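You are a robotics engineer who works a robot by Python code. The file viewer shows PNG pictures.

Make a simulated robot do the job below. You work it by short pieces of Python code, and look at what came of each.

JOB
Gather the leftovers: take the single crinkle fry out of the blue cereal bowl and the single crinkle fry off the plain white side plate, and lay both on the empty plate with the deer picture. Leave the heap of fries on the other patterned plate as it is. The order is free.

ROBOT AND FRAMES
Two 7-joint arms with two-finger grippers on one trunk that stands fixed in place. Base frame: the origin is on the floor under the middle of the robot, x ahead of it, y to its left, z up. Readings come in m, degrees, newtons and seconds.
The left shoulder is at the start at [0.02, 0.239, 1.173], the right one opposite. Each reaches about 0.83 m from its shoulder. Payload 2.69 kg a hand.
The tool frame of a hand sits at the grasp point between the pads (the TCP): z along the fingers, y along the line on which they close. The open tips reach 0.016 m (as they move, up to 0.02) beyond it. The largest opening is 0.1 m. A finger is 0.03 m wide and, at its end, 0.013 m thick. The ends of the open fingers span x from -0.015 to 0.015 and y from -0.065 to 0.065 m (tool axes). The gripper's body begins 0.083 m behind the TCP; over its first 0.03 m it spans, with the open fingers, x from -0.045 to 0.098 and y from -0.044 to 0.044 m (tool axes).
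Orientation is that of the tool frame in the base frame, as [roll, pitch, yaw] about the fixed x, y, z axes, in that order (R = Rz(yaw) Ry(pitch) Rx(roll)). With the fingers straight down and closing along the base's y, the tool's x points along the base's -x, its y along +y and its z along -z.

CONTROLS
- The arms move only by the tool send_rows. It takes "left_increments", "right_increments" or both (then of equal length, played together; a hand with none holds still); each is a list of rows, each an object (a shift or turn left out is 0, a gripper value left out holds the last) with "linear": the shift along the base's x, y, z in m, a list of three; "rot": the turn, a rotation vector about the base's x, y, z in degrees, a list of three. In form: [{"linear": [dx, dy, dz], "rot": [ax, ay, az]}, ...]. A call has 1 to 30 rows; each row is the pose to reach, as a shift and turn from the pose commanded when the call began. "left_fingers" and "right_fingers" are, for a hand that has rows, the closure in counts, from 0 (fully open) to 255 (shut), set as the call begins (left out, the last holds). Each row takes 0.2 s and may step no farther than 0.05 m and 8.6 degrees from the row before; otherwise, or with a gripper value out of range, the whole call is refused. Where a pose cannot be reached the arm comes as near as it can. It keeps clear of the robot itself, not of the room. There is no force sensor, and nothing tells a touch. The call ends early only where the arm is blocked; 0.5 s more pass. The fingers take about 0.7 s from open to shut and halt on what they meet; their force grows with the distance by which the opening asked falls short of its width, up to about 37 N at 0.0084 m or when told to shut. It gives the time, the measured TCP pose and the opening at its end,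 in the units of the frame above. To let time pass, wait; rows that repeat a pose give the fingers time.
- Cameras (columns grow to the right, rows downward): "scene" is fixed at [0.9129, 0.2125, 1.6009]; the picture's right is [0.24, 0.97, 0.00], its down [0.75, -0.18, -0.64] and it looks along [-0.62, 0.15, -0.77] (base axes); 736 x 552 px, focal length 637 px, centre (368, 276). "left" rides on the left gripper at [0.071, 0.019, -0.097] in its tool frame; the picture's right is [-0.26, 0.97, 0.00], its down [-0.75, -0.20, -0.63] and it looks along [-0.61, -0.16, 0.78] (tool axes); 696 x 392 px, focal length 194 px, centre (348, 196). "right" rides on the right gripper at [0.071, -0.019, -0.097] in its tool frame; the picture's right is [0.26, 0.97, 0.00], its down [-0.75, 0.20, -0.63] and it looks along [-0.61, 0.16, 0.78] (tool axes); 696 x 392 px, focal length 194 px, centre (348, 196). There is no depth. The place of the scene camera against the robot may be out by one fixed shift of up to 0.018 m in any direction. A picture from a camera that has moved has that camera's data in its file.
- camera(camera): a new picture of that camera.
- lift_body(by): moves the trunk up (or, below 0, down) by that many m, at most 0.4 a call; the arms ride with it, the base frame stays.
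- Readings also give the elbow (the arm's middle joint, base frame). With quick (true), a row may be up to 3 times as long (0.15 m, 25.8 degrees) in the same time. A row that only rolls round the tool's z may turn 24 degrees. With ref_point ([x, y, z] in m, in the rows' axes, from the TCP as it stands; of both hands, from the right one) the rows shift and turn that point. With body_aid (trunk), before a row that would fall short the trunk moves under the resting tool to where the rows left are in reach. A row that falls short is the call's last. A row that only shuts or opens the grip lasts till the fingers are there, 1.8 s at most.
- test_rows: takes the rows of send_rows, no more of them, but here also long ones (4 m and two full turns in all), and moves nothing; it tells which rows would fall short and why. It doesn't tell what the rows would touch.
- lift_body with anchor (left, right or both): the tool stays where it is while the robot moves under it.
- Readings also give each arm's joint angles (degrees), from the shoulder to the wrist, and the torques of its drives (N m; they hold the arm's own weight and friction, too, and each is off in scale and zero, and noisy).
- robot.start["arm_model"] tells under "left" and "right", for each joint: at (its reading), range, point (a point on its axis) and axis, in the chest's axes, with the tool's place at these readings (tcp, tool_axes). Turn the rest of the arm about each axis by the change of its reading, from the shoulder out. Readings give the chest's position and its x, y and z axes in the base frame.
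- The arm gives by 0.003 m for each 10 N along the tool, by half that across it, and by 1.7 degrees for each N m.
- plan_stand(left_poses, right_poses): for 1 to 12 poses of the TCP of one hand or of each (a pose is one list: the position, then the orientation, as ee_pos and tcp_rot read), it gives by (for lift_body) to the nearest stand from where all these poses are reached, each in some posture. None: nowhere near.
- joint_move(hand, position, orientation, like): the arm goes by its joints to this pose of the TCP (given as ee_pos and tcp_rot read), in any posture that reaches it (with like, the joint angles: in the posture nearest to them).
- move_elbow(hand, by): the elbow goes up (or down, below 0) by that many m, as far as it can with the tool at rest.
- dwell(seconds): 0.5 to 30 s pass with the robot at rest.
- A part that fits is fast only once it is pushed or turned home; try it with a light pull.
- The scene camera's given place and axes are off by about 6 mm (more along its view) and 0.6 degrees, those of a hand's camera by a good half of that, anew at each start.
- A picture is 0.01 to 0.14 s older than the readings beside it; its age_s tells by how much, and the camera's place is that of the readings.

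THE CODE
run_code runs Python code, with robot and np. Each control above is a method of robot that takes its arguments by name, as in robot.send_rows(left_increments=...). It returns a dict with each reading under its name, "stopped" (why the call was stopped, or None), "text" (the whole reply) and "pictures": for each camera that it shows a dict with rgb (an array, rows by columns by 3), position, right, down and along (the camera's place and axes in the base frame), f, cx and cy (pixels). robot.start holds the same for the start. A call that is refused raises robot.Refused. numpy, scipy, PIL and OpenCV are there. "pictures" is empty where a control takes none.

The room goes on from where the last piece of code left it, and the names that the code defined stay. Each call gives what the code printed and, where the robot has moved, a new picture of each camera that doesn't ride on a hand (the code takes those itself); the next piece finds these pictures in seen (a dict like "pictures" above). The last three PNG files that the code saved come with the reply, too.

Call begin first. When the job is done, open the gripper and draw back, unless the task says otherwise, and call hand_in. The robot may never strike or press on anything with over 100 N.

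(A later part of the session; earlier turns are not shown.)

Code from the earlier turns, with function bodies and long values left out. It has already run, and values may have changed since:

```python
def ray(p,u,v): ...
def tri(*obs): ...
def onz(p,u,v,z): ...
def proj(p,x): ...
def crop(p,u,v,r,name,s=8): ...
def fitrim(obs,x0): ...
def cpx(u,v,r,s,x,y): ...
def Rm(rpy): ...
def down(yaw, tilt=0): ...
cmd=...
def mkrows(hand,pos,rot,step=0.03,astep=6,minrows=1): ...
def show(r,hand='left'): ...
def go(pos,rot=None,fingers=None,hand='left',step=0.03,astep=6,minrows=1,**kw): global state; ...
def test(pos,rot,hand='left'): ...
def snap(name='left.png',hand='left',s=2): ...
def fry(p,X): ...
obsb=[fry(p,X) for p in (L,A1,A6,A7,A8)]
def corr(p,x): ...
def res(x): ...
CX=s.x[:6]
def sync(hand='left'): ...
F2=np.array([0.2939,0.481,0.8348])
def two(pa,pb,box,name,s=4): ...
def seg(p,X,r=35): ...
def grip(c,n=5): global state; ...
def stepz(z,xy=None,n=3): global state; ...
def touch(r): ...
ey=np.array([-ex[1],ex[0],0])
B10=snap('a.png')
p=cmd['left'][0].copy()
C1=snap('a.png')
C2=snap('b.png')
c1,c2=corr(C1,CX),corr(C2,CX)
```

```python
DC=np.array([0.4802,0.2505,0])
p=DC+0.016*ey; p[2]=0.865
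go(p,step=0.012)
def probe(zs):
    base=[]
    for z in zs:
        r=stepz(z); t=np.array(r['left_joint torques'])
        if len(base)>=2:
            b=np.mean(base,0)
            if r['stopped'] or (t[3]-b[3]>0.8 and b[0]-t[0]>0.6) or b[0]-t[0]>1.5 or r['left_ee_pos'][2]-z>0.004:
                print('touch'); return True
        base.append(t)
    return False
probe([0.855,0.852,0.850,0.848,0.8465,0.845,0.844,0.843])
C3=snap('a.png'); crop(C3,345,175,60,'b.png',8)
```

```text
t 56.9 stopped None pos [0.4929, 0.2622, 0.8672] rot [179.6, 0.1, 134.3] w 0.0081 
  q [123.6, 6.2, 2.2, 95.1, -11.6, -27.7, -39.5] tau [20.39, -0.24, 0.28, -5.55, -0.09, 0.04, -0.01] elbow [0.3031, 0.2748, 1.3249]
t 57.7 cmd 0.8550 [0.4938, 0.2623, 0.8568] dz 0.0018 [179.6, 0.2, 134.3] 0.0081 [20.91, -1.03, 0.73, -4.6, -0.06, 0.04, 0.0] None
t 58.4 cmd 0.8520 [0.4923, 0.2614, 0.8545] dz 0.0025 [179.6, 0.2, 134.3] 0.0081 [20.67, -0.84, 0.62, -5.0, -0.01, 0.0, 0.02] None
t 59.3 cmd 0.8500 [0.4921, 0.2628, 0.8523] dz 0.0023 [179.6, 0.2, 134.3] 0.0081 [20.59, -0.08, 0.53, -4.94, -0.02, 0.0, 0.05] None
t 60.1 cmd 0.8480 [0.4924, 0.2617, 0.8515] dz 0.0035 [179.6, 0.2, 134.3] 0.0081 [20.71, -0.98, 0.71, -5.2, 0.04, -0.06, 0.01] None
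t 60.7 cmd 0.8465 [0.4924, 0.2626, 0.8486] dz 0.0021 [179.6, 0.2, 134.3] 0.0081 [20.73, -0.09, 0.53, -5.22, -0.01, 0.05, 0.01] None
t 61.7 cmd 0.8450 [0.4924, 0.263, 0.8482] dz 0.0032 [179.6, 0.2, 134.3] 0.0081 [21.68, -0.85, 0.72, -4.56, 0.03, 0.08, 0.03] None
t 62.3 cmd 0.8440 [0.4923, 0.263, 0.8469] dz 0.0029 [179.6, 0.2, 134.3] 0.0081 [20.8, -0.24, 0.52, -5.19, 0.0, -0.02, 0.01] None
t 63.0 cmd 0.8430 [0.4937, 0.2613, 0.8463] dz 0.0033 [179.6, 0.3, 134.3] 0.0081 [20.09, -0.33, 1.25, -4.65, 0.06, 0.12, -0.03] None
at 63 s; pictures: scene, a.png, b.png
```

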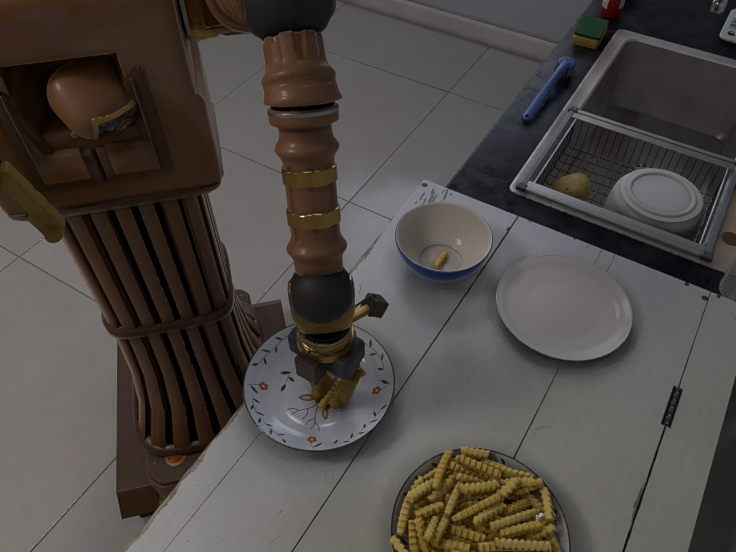

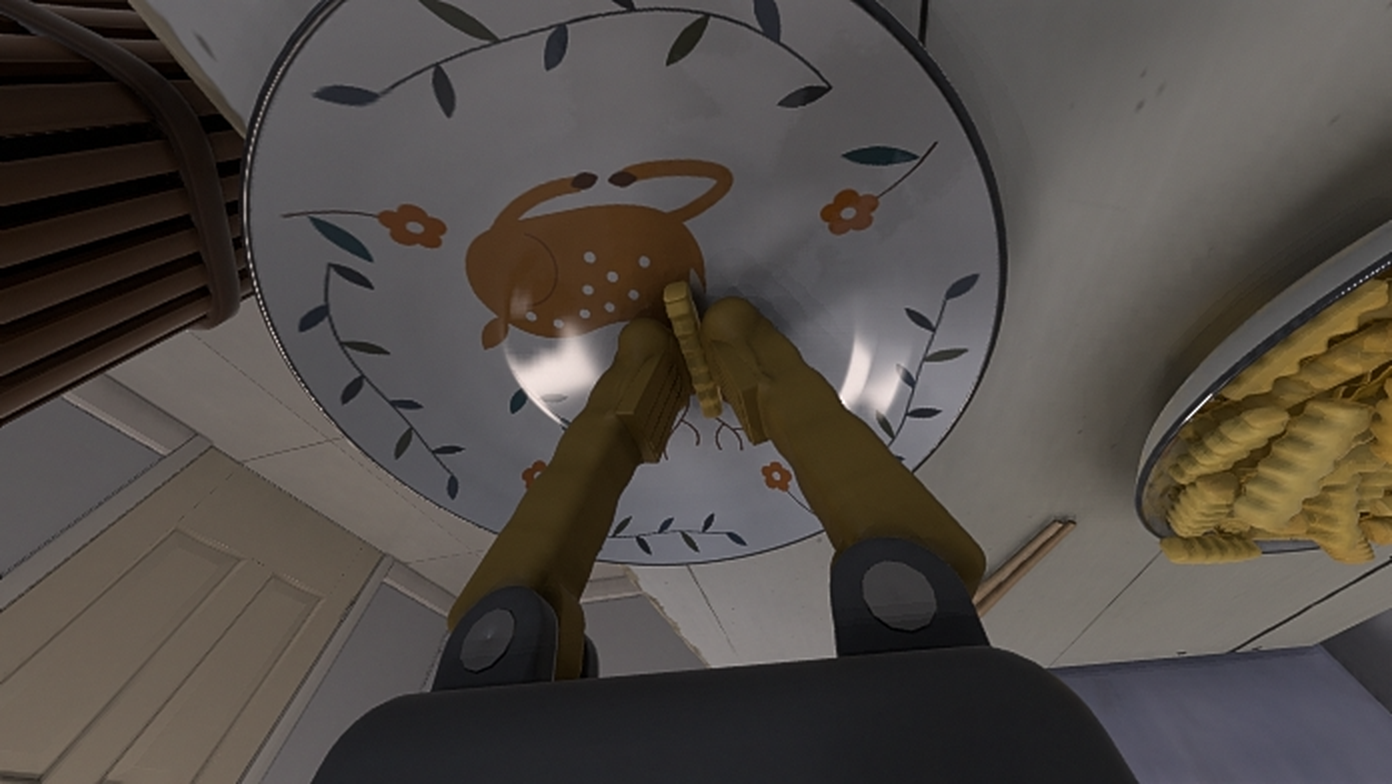

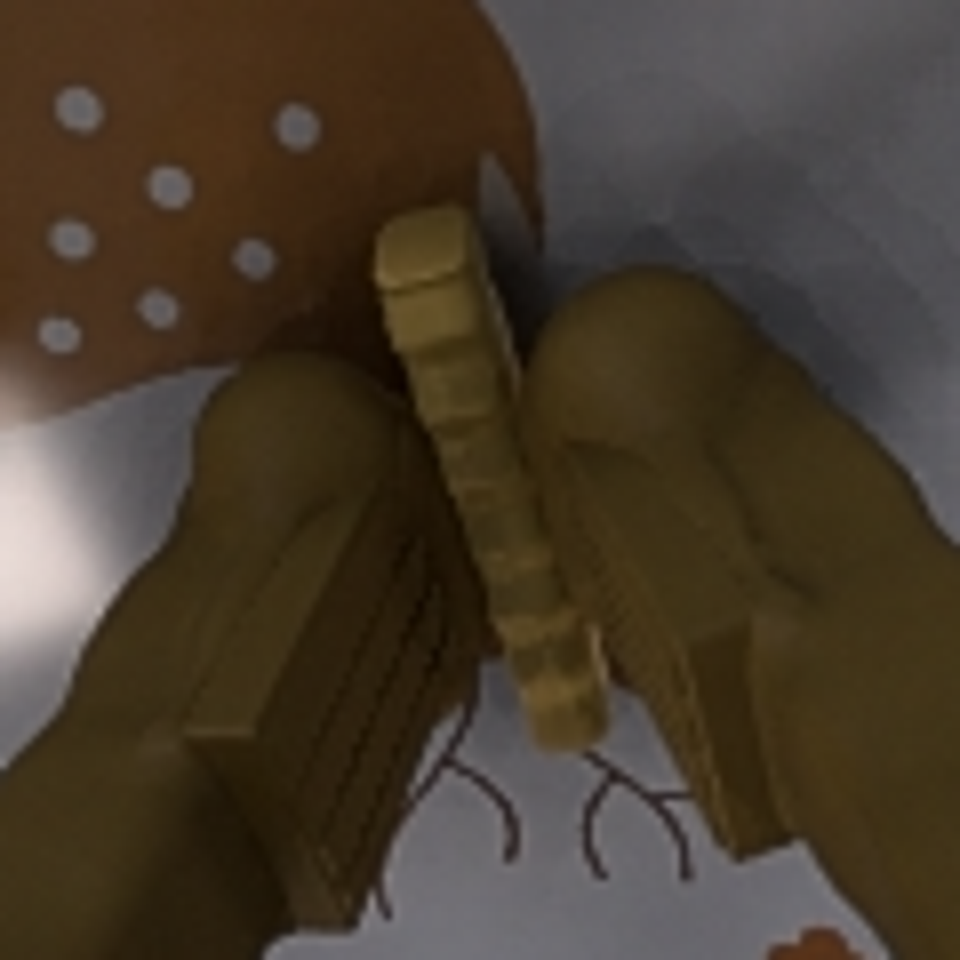

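```python
c3=corr(C3,CX)
for n,a,b in [('hoof1',(585,181),(672,137)),('dot',(590,257.5),(668,192)),('dot2',(644,262),(705,196.5)),('dot3',(633.5,295),(695,221))]:
    print(n,tri((c3,a[0]/2,a[1]/2),(c2,b[0]/2,b[1]/2)))
for z in (0.842,0.841,0.840):
    r=stepz(z); t=r['left_joint torques']
    if r['stopped'] or t[0]<19.5 or t[3]>-4.1: print('touch'); break
```

```text
hoof1 (array([0.4395, 0.2953, 0.8319]), [0.0003, 0.0003])
dot (array([0.4474, 0.276 , 0.8307]), [0.0003, 0.0003])
dot2 (array([0.4624, 0.2827, 0.8313]), [0.0, 0.0])
dot3 (array([0.4637, 0.2714, 0.8311]), [0.0002, 0.0002])
t 63.7 cmd 0.8420 [0.4937, 0.2611, 0.8462] dz 0.0042 [179.5, 0.3, 134.3] 0.0081 [18.47, -1.04, 1.25, -3.58, 0.1, -0.1, 0.02] None
touch
at 64 s; pictures: scene
```

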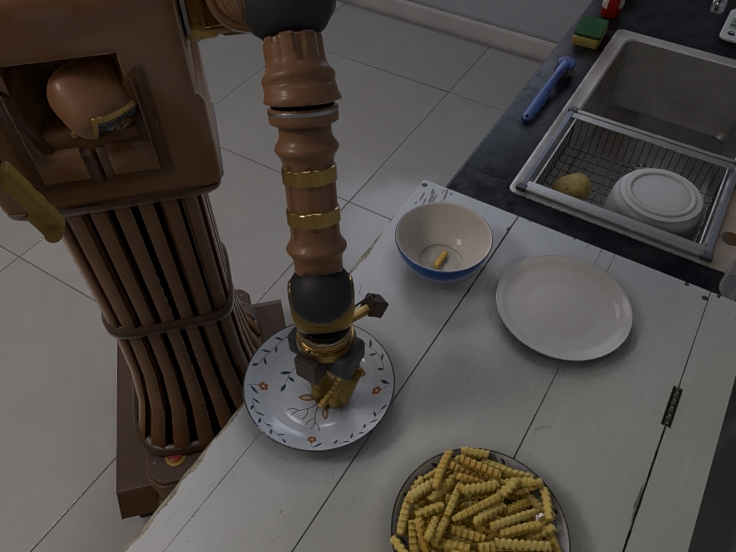

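```python
stepz(0.8445)
grip(222,n=2)
grip(195,n=2)
p=cmd['left'][0].copy(); p[2]=0.87; go(p,step=0.008)
p[2]=0.96; go(p,step=0.025)
C4=snap('a.png')
```

```text
t 64.4 cmd 0.8445 [0.4935, 0.2616, 0.8464] dz 0.0019 [179.6, 0.2, 134.3] 0.0081 [20.36, -0.4, 0.34, -5.35, -0.03, -0.13, 0.02] None
t 65.3 stopped None pos [0.4938, 0.2615, 0.8466] rot [179.7, 0.0, 134.3] w 0.013 
  q [120.5, 6.2, 2.3, 93.5, -11.7, -26.1, -39.4] tau [20.48, 0.09, 0.82, -5.3, -0.03, -0.12, -0.04] elbow [0.3081, 0.2703, 1.3118]
t 66.1 stopped None pos [0.4935, 0.2611, 0.8466] rot [179.8, -0.1, 134.3] w 0.0239 
  q [120.5, 6.1, 2.3, 93.5, -11.7, -26.2, -39.4] tau [20.48, -0.56, 0.65, -5.11, -0.01, -0.07, -0.03] elbow [0.3097, 0.2723, 1.3114]
t 67.3 stopped None pos [0.4928, 0.2619, 0.8726] rot [179.8, 0.0, 134.3] w 0.0239 
  q [124.2, 6.4, 2.3, 95.1, -11.7, -28.4, -39.4] tau [21.2, -0.17, 0.57, -5.3, 0.01, -0.12, -0.04] elbow [0.3022, 0.2721, 1.3306]
t 69.3 stopped None pos [0.4915, 0.261, 0.962] rot [179.7, 0.2, 134.4] w 0.0239 
  q [136.8, 7.0, 2.7, 98.1, -11.3, -37.9, -39.6] tau [18.97, -1.3, 1.17, -6.04, 0.0, 0.06, 0.05] elbow [0.2617, 0.2789, 1.3887]
at 69 s; pictures: scene, a.png
```

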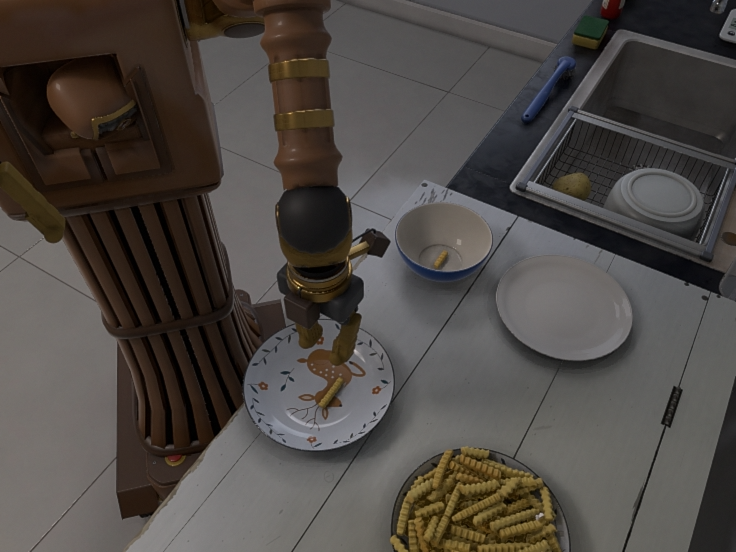

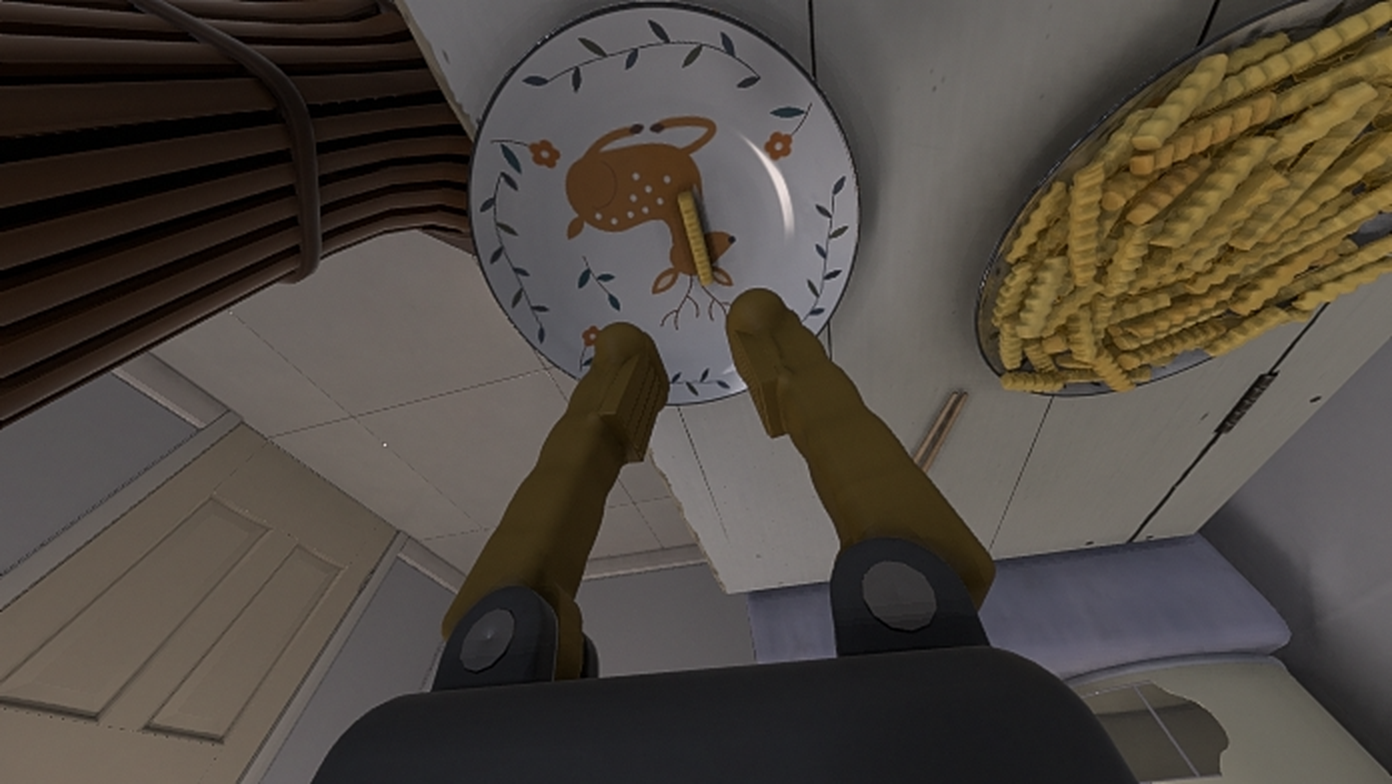

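```python
test([F2[0],F2[1],0.96],down(-45))
go([F2[0]+0.03,F2[1]-0.03,0.96],down(-45),fingers=208)
D1=snap('a.png')
go([F2[0],F2[1],0.93],down(-45),step=0.015)
D2=snap('b.png'); crop(D2,345,150,60,'c.png',8)
o1=fry(corr(D1,CX),F2);o2=fry(corr(D2,CX),F2);print(tri(o1,o2))
```

```text
every row is in reach
t 71.6 stopped None pos [0.3243, 0.4495, 0.9611] rot [179.5, 0.4, 134.9] w 0.0179 
  q [158.2, 27.8, -27.7, 122.2, -26.6, -26.0, -57.9] tau [11.17, -7.81, 1.78, -4.95, 0.08, -0.11, 0.01] elbow [0.1481, 0.4029, 1.4225]
t 72.9 stopped None pos [0.2956, 0.4801, 0.9317] rot [179.5, 0.4, 134.9] w 0.0179 
  q [157.2, 32.9, -34.0, 122.3, -30.0, -21.3, -61.8] tau [10.2, -8.45, 1.55, -4.54, -0.1, 0.08, 0.05] elbow [0.1466, 0.4301, 1.4063]
  d 4.5 n 346 c [0.2947 0.4835] ang -44.8 len 0.0343 wid 0.0091 [337.5  79.1]
  d 1.3 n 288 c [0.2963 0.4809] ang -45.1 len 0.0349 wid 0.0092 [348.1 131.5]
(array([0.294 , 0.4851, 0.8473]), [0.0002, 0.0002])
at 73 s; pictures: scene, a.png, b.png, c.png
```

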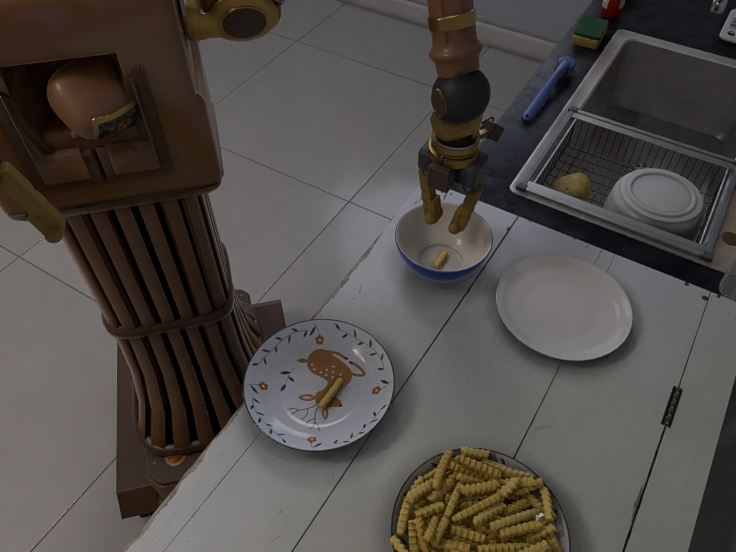

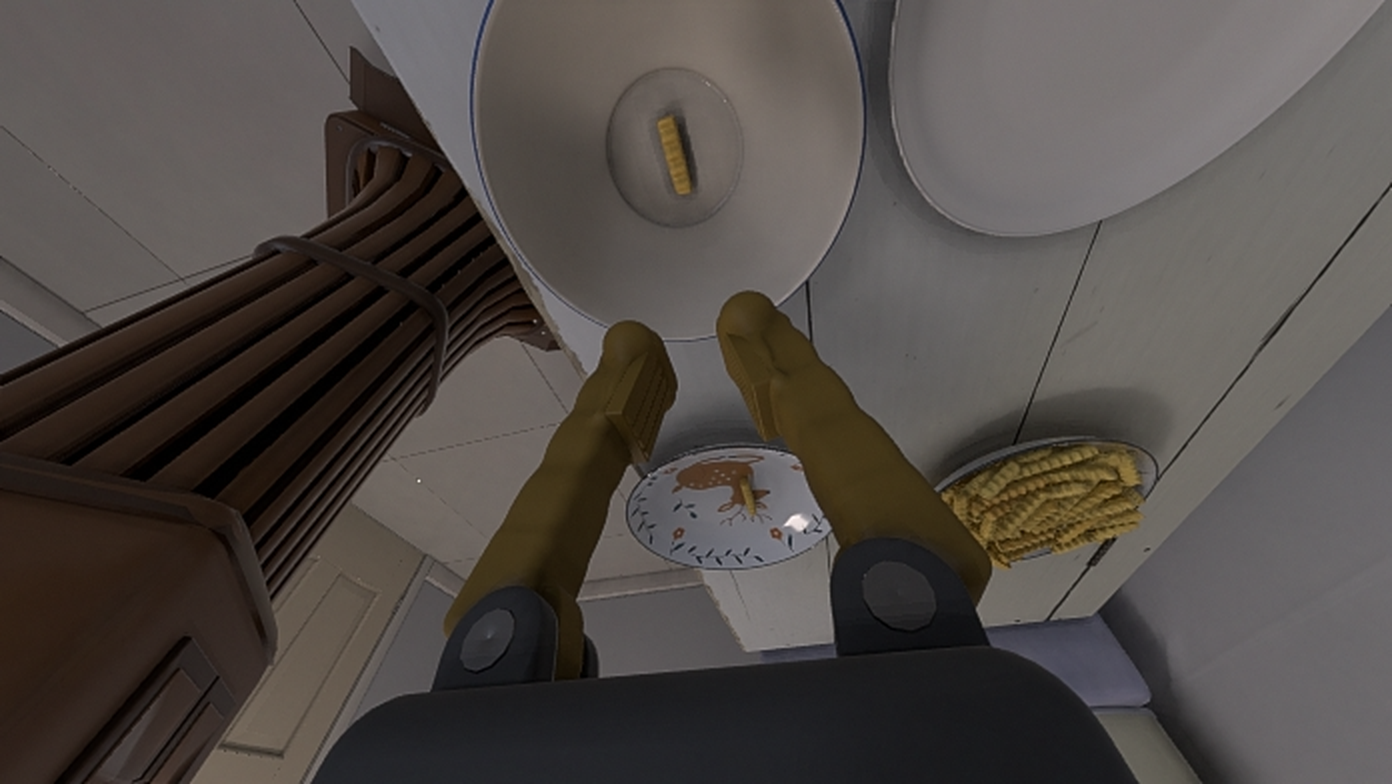

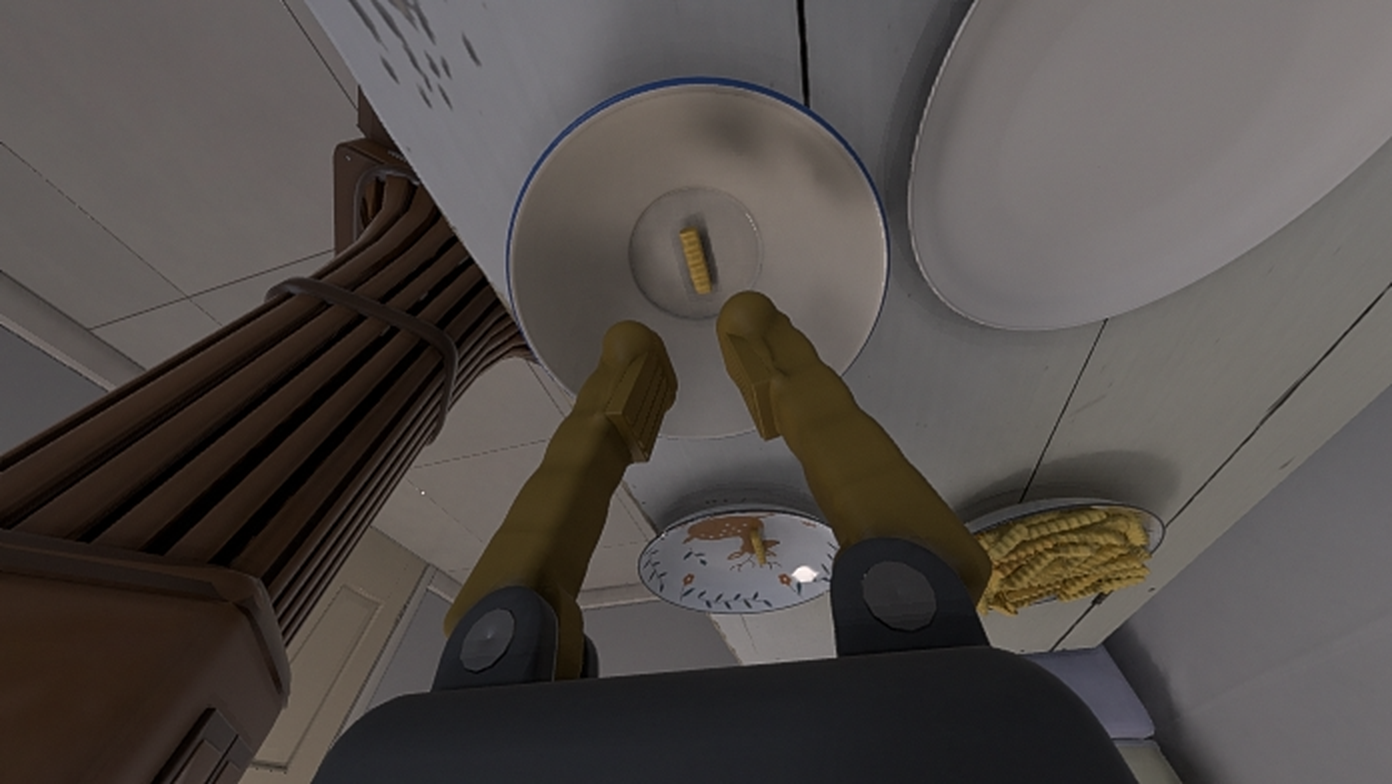

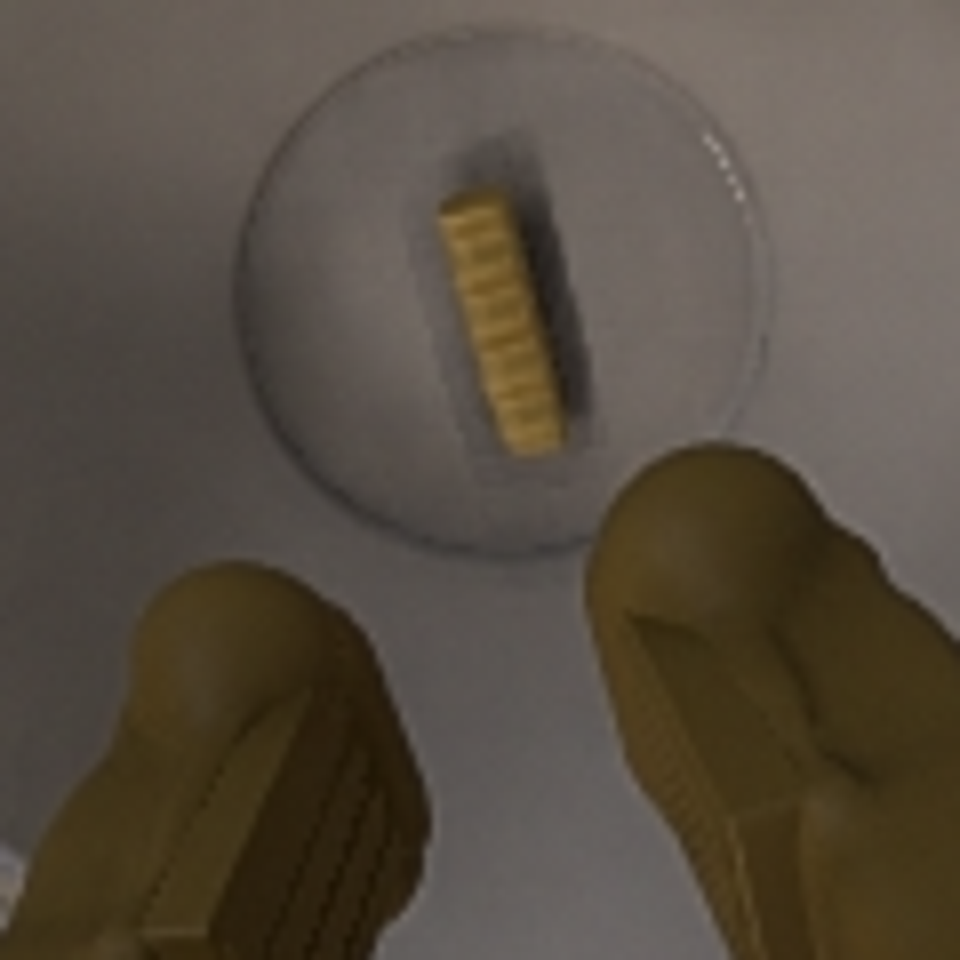

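```python
print(tri(o1,o2,*[(corr(p,CX),u,v) for p,u,v in obsb]))
go([0.2945,0.4815,0.878],down(-45),step=0.012)
D3=snap('a.png'); crop(D3,345,175,60,'b.png',8)
o3=fry(corr(D3,CX),F2);print(tri(o1,o3)); print(tri(o1,o2,o3,*[(corr(p,CX),u,v) for p,u,v in obsb]))
```

```text
(array([0.2946, 0.4823, 0.8366]), [0.0015, 0.0015, 0.0014, 0.0003, 0.0004, 0.0005, 0.0006])
t 74.4 stopped None pos [0.2946, 0.4818, 0.8788] rot [179.5, 0.4, 134.9] w 0.0179 
  q [146.3, 36.0, -30.8, 120.0, -31.1, -13.4, -60.4] tau [11.43, -7.8, 0.54, -2.94, -0.02, 0.03, -0.02] elbow [0.1801, 0.4415, 1.372]
  d 2.7 n 358 c [0.296 0.482] ang -44.2 len 0.0342 wid 0.0086 [348.2 157.1]
(array([0.2945, 0.4844, 0.8402]), [0.0001, 0.0001])
(array([0.2947, 0.4825, 0.8369]), [0.0014, 0.0014, 0.0009, 0.0017, 0.0003, 0.0004, 0.0005, 0.0007])
at 74 s; pictures: scene, a.png, b.png
```

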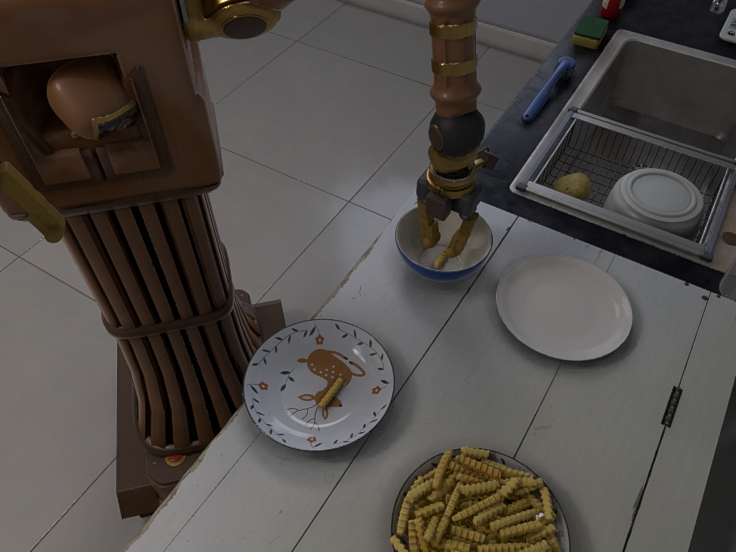

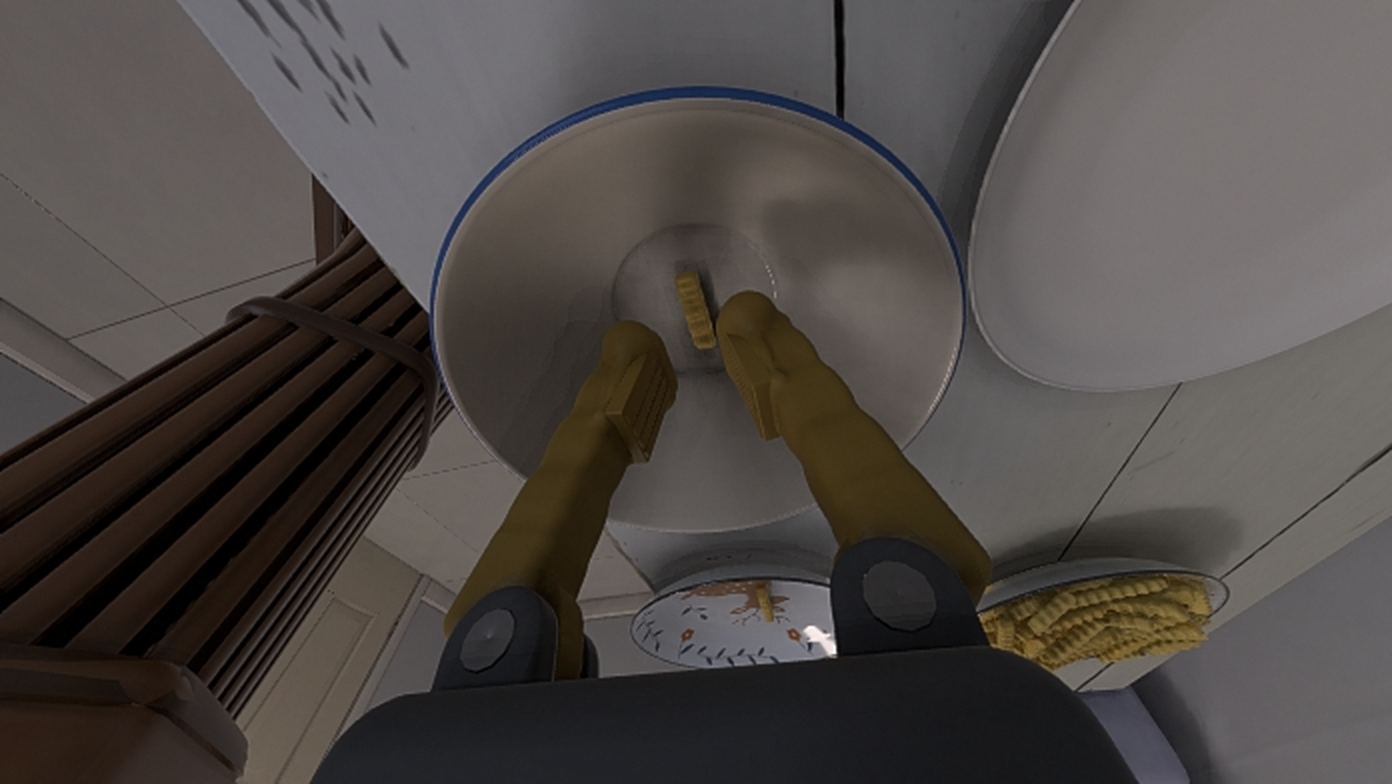

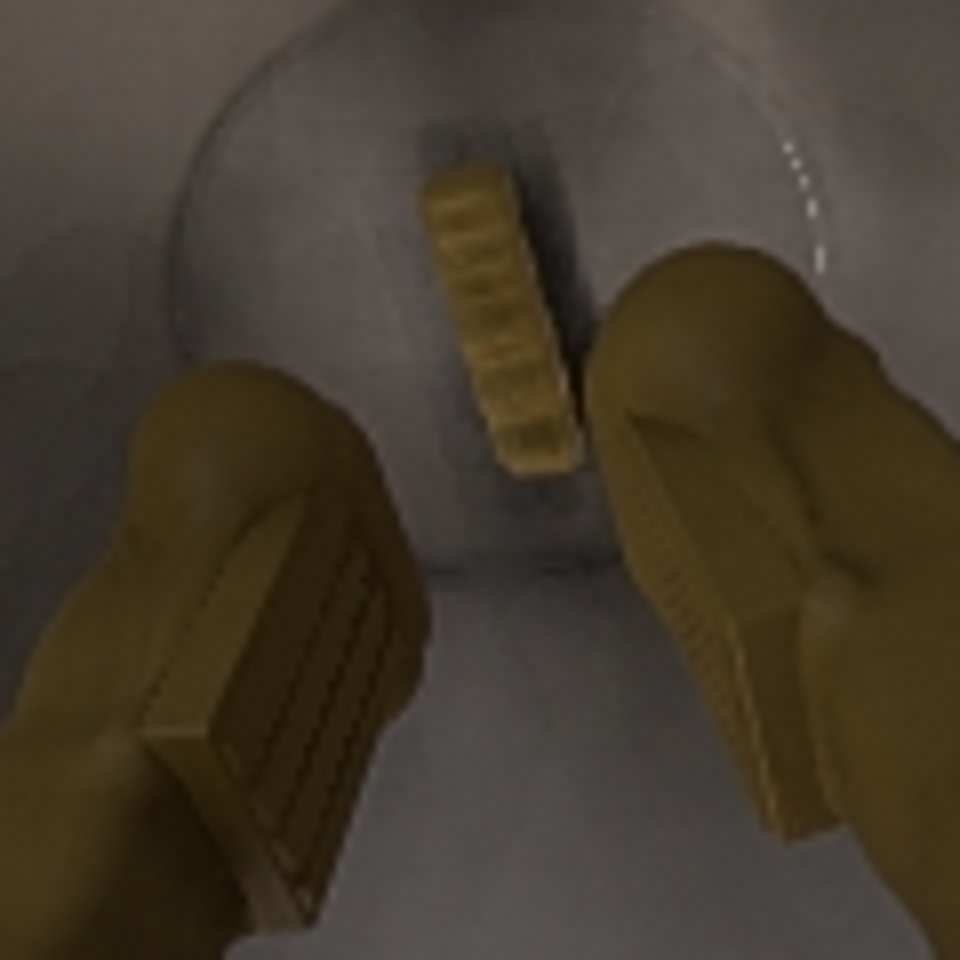

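```python
stepz(0.866,xy=[0.2947,0.4825])
def probe(zs):
    base=[]
    for z in zs:
        r=stepz(z); t=np.array(r['left_joint torques'])
        if len(base)>=2:
            b=np.mean(base,0)
            if r['stopped'] or (t[3]-b[3]>0.6 and b[0]-t[0]>0.5) or b[0]-t[0]>1.2 or t[3]-b[3]>1.0 or r['left_ee_pos'][2]-z>0.004:
                print('touch'); return True
        base.append(t)
    return False
probe([0.862,0.860,0.858,0.8565,0.855,0.8535,0.852])
D4=snap('a.png'); crop(D4,345,175,60,'b.png',8)
```

```text
t 75.5 cmd 0.8660 [0.2947, 0.4812, 0.867] dz 0.0010 [179.4, 0.3, 134.9] 0.0179 [12.54, -7.28, 0.58, -2.22, -0.07, 0.01, -0.02] None
t 76.1 cmd 0.8620 [0.296, 0.4827, 0.8628] dz 0.0008 [179.4, 0.3, 134.9] 0.0179 [11.66, -7.29, 0.8, -2.93, 0.01, 0.05, 0.02] None
t 76.8 cmd 0.8600 [0.2957, 0.4821, 0.8616] dz 0.0016 [179.5, 0.3, 134.9] 0.0179 [11.83, -7.39, 0.78, -3.06, 0.01, 0.0, 0.01] None
t 77.5 cmd 0.8580 [0.2963, 0.4807, 0.8606] dz 0.0026 [179.5, 0.3, 134.9] 0.0179 [11.86, -7.14, 0.82, -2.94, -0.01, -0.01, 0.02] None
t 78.2 cmd 0.8565 [0.2959, 0.4811, 0.8587] dz 0.0022 [179.5, 0.3, 134.9] 0.0179 [11.77, -6.95, 0.75, -2.93, 0.0, -0.01, 0.01] None
t 79.0 cmd 0.8550 [0.2949, 0.4821, 0.8566] dz 0.0016 [179.4, 0.3, 134.9] 0.0179 [12.54, -7.14, 0.34, -2.35, -0.09, 0.11, -0.03] None
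t 79.6 cmd 0.8535 [0.2952, 0.4813, 0.8551] dz 0.0016 [179.4, 0.3, 134.9] 0.0179 [11.75, -7.07, 0.75, -2.66, 0.0, -0.01, -0.01] None
t 80.3 cmd 0.8520 [0.2956, 0.4815, 0.8543] dz 0.0023 [179.4, 0.3, 134.9] 0.0179 [11.88, -7.07, 0.73, -2.82, -0.02, -0.01, 0.01] None
at 80 s; pictures: scene, a.png, b.png
```

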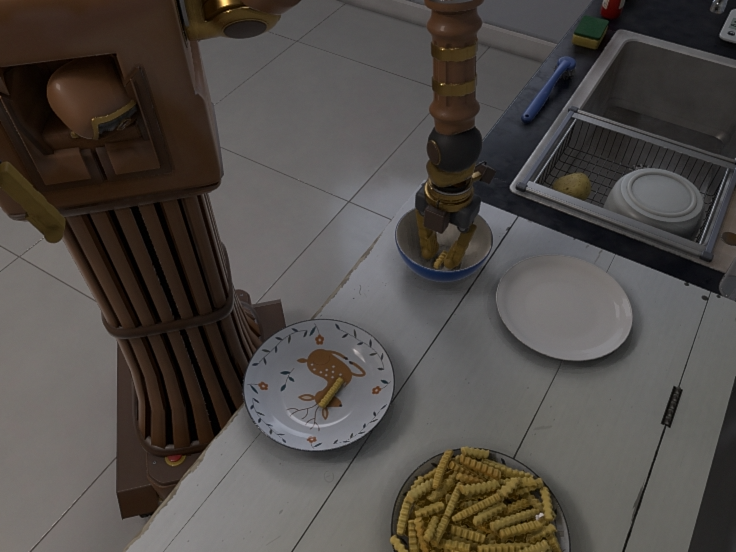

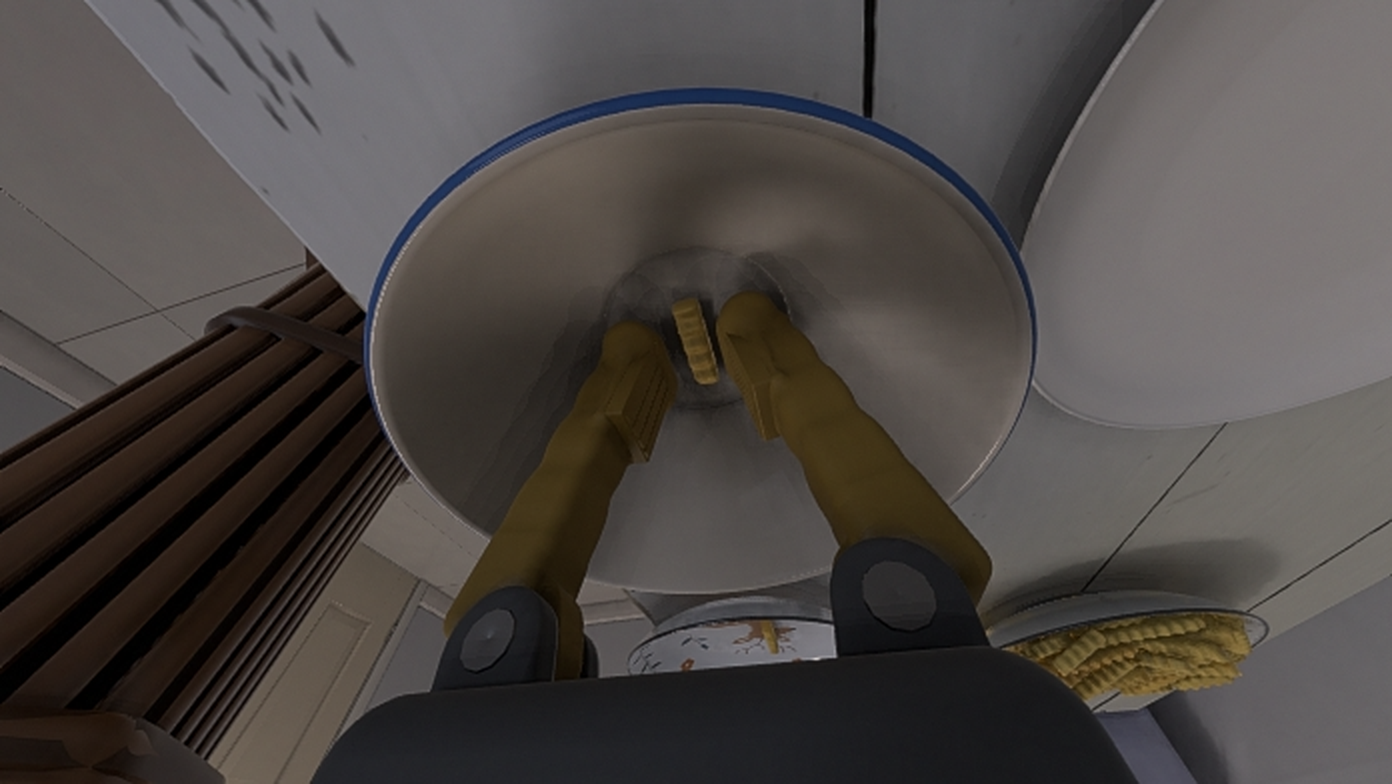

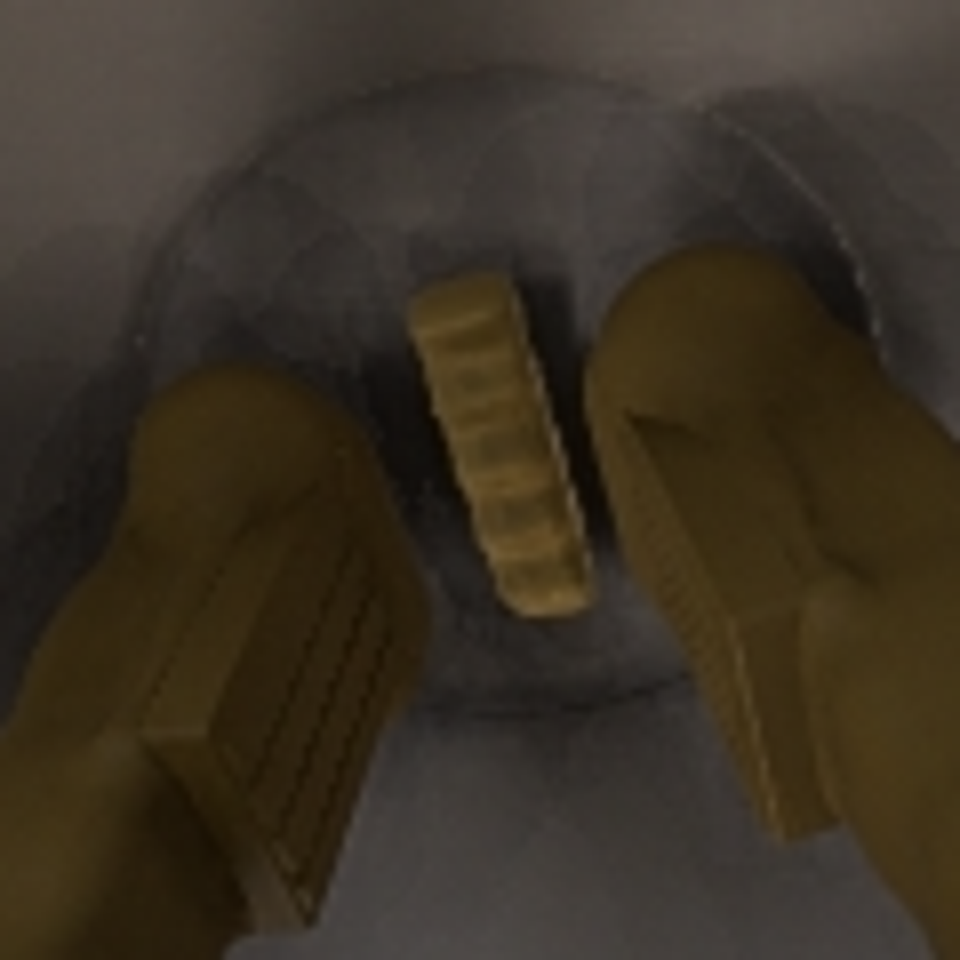

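```python
for z in (0.851,0.850,0.849,0.848,0.847,0.846,0.845):
    r=stepz(z); t=r['left_joint torques']
    if r['stopped'] or t[0]<11.1 or t[3]>-1.9 or r['left_ee_pos'][2]-z>0.004: print('touch'); break
D5=snap('a.png'); crop(D5,345,175,60,'b.png',8)
```

```text
t 81.0 cmd 0.8510 [0.2957, 0.4817, 0.853] dz 0.0020 [179.4, 0.3, 134.9] 0.0179 [12.14, -6.94, 0.84, -2.54, 0.0, -0.03, -0.01] None
t 81.8 cmd 0.8500 [0.2966, 0.4811, 0.852] dz 0.0020 [179.5, 0.3, 134.9] 0.0179 [12.7, -7.5, 0.17, -2.36, -0.06, 0.1, 0.0] None
t 82.5 cmd 0.8490 [0.296, 0.4819, 0.8503] dz 0.0013 [179.4, 0.3, 134.9] 0.0179 [11.99, -7.11, 0.89, -2.69, -0.02, 0.0, 0.03] None
t 83.2 cmd 0.8480 [0.2953, 0.4826, 0.8493] dz 0.0013 [179.4, 0.3, 134.9] 0.0179 [12.2, -7.04, 0.59, -2.66, 0.01, -0.04, 0.0] None
t 83.9 cmd 0.8470 [0.2956, 0.4815, 0.8489] dz 0.0019 [179.4, 0.3, 134.9] 0.0179 [12.28, -6.89, 0.55, -2.56, -0.01, -0.02, -0.01] None
t 84.6 cmd 0.8460 [0.2964, 0.4819, 0.8477] dz 0.0017 [179.4, 0.3, 134.9] 0.0179 [12.0, -7.0, 0.74, -2.82, -0.01, 0.0, 0.0] None
t 85.3 cmd 0.8450 [0.2974, 0.4816, 0.8471] dz 0.0021 [179.4, 0.3, 134.9] 0.0179 [12.14, -7.05, 0.58, -2.81, -0.01, 0.01, 0.01] None
at 85 s; pictures: scene, a.png, b.png
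```

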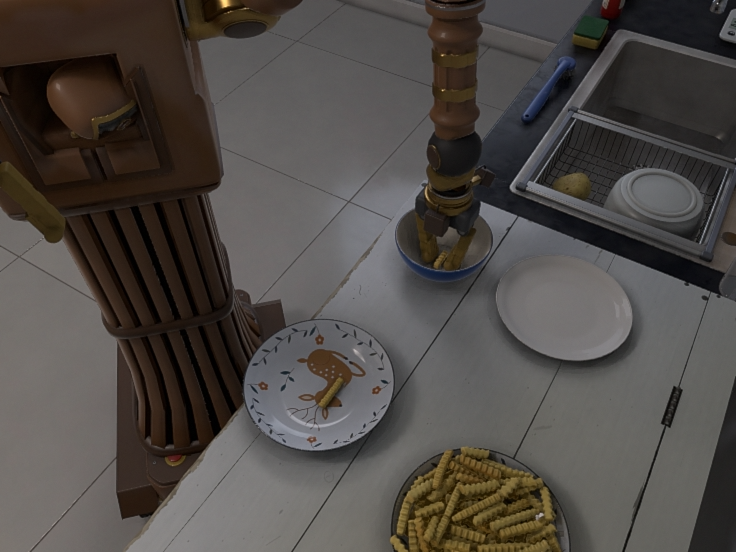

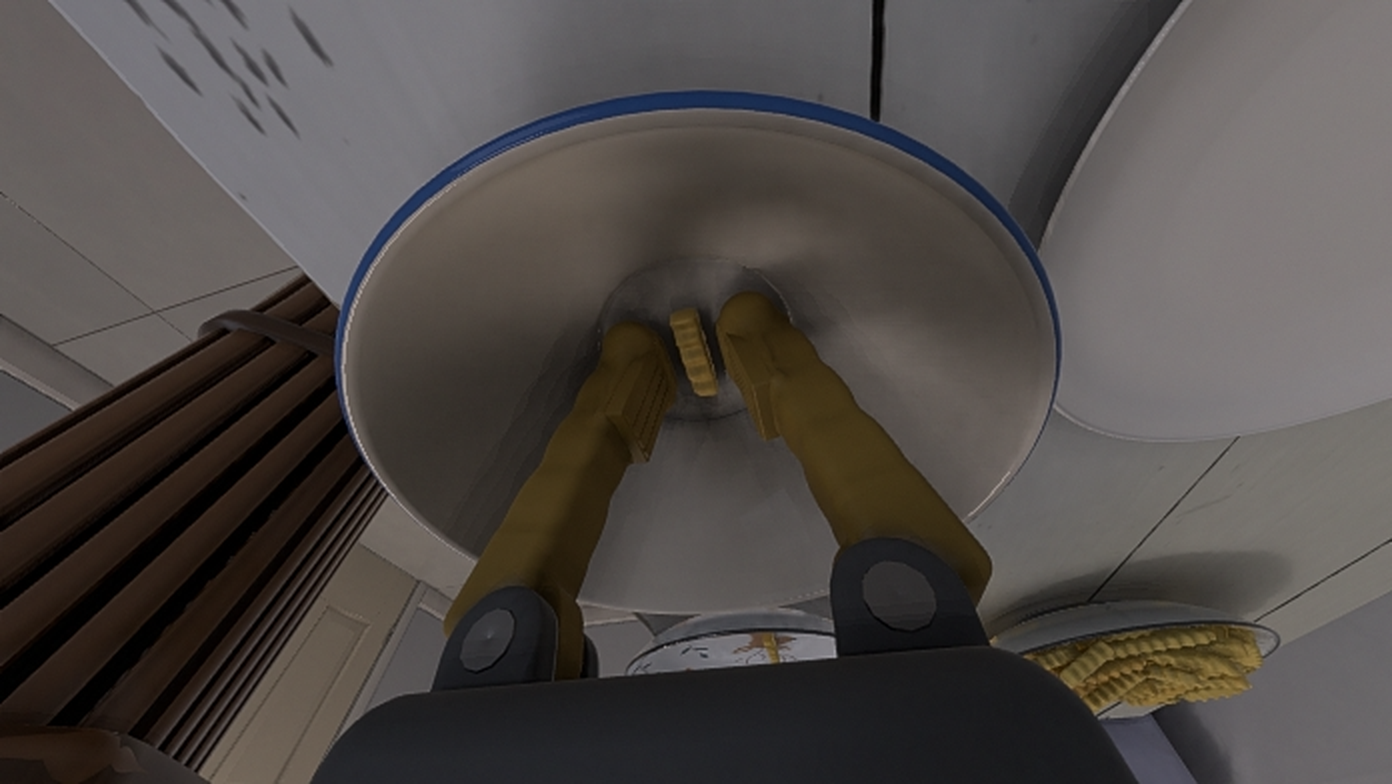

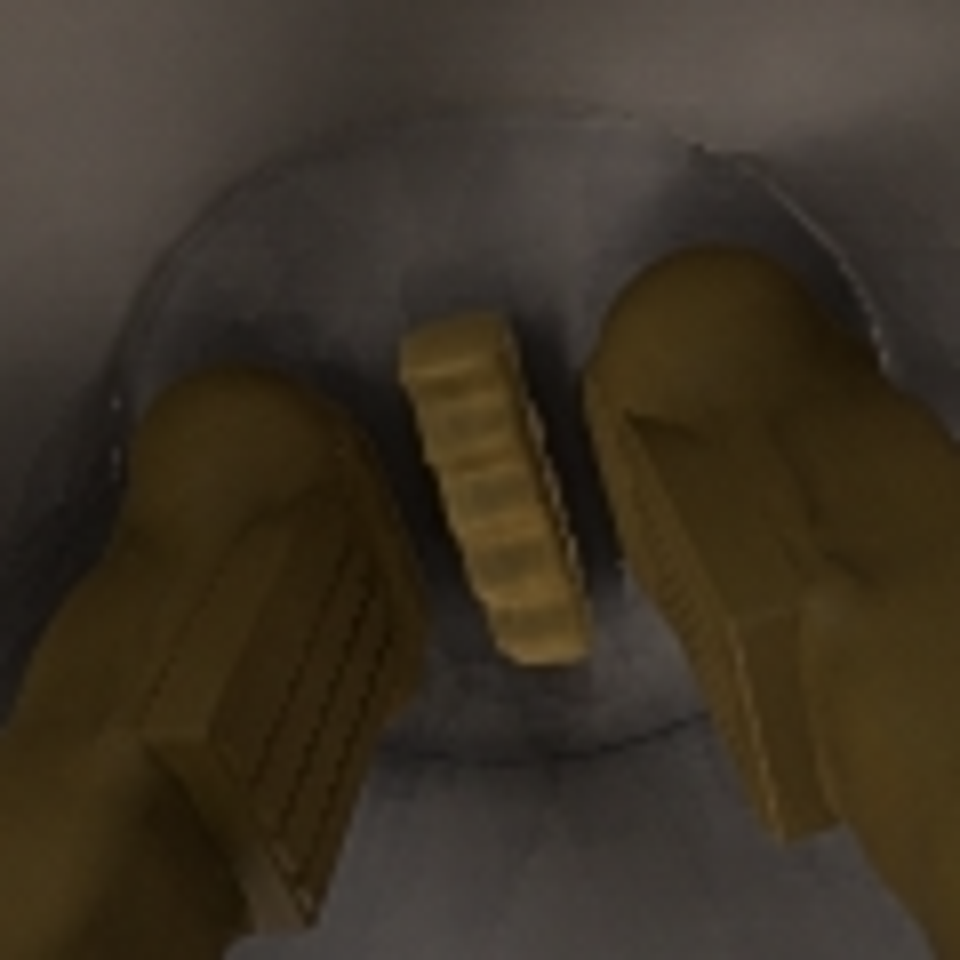

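```python
for z in (0.844,0.843,0.842):
    r=stepz(z); t=r['left_joint torques']
    if r['stopped'] or t[0]<11.2 or t[3]>-2.0 or r['left_ee_pos'][2]-z>0.004: print('touch'); break
D6=snap('a.png'); crop(D6,345,175,60,'b.png',8)
```

```text
t 86.0 cmd 0.8440 [0.2974, 0.4816, 0.847] dz 0.0030 [179.5, 0.3, 134.9] 0.0177 [11.91, -6.45, 0.41, -2.84, -0.01, -0.08, 0.01] None
t 86.7 cmd 0.8430 [0.2973, 0.4815, 0.8468] dz 0.0038 [179.5, 0.3, 134.9] 0.0177 [10.42, -5.35, 0.85, -2.09, 0.03, -0.03, -0.03] None
touch
at 87 s; pictures: scene, a.png, b.png
```

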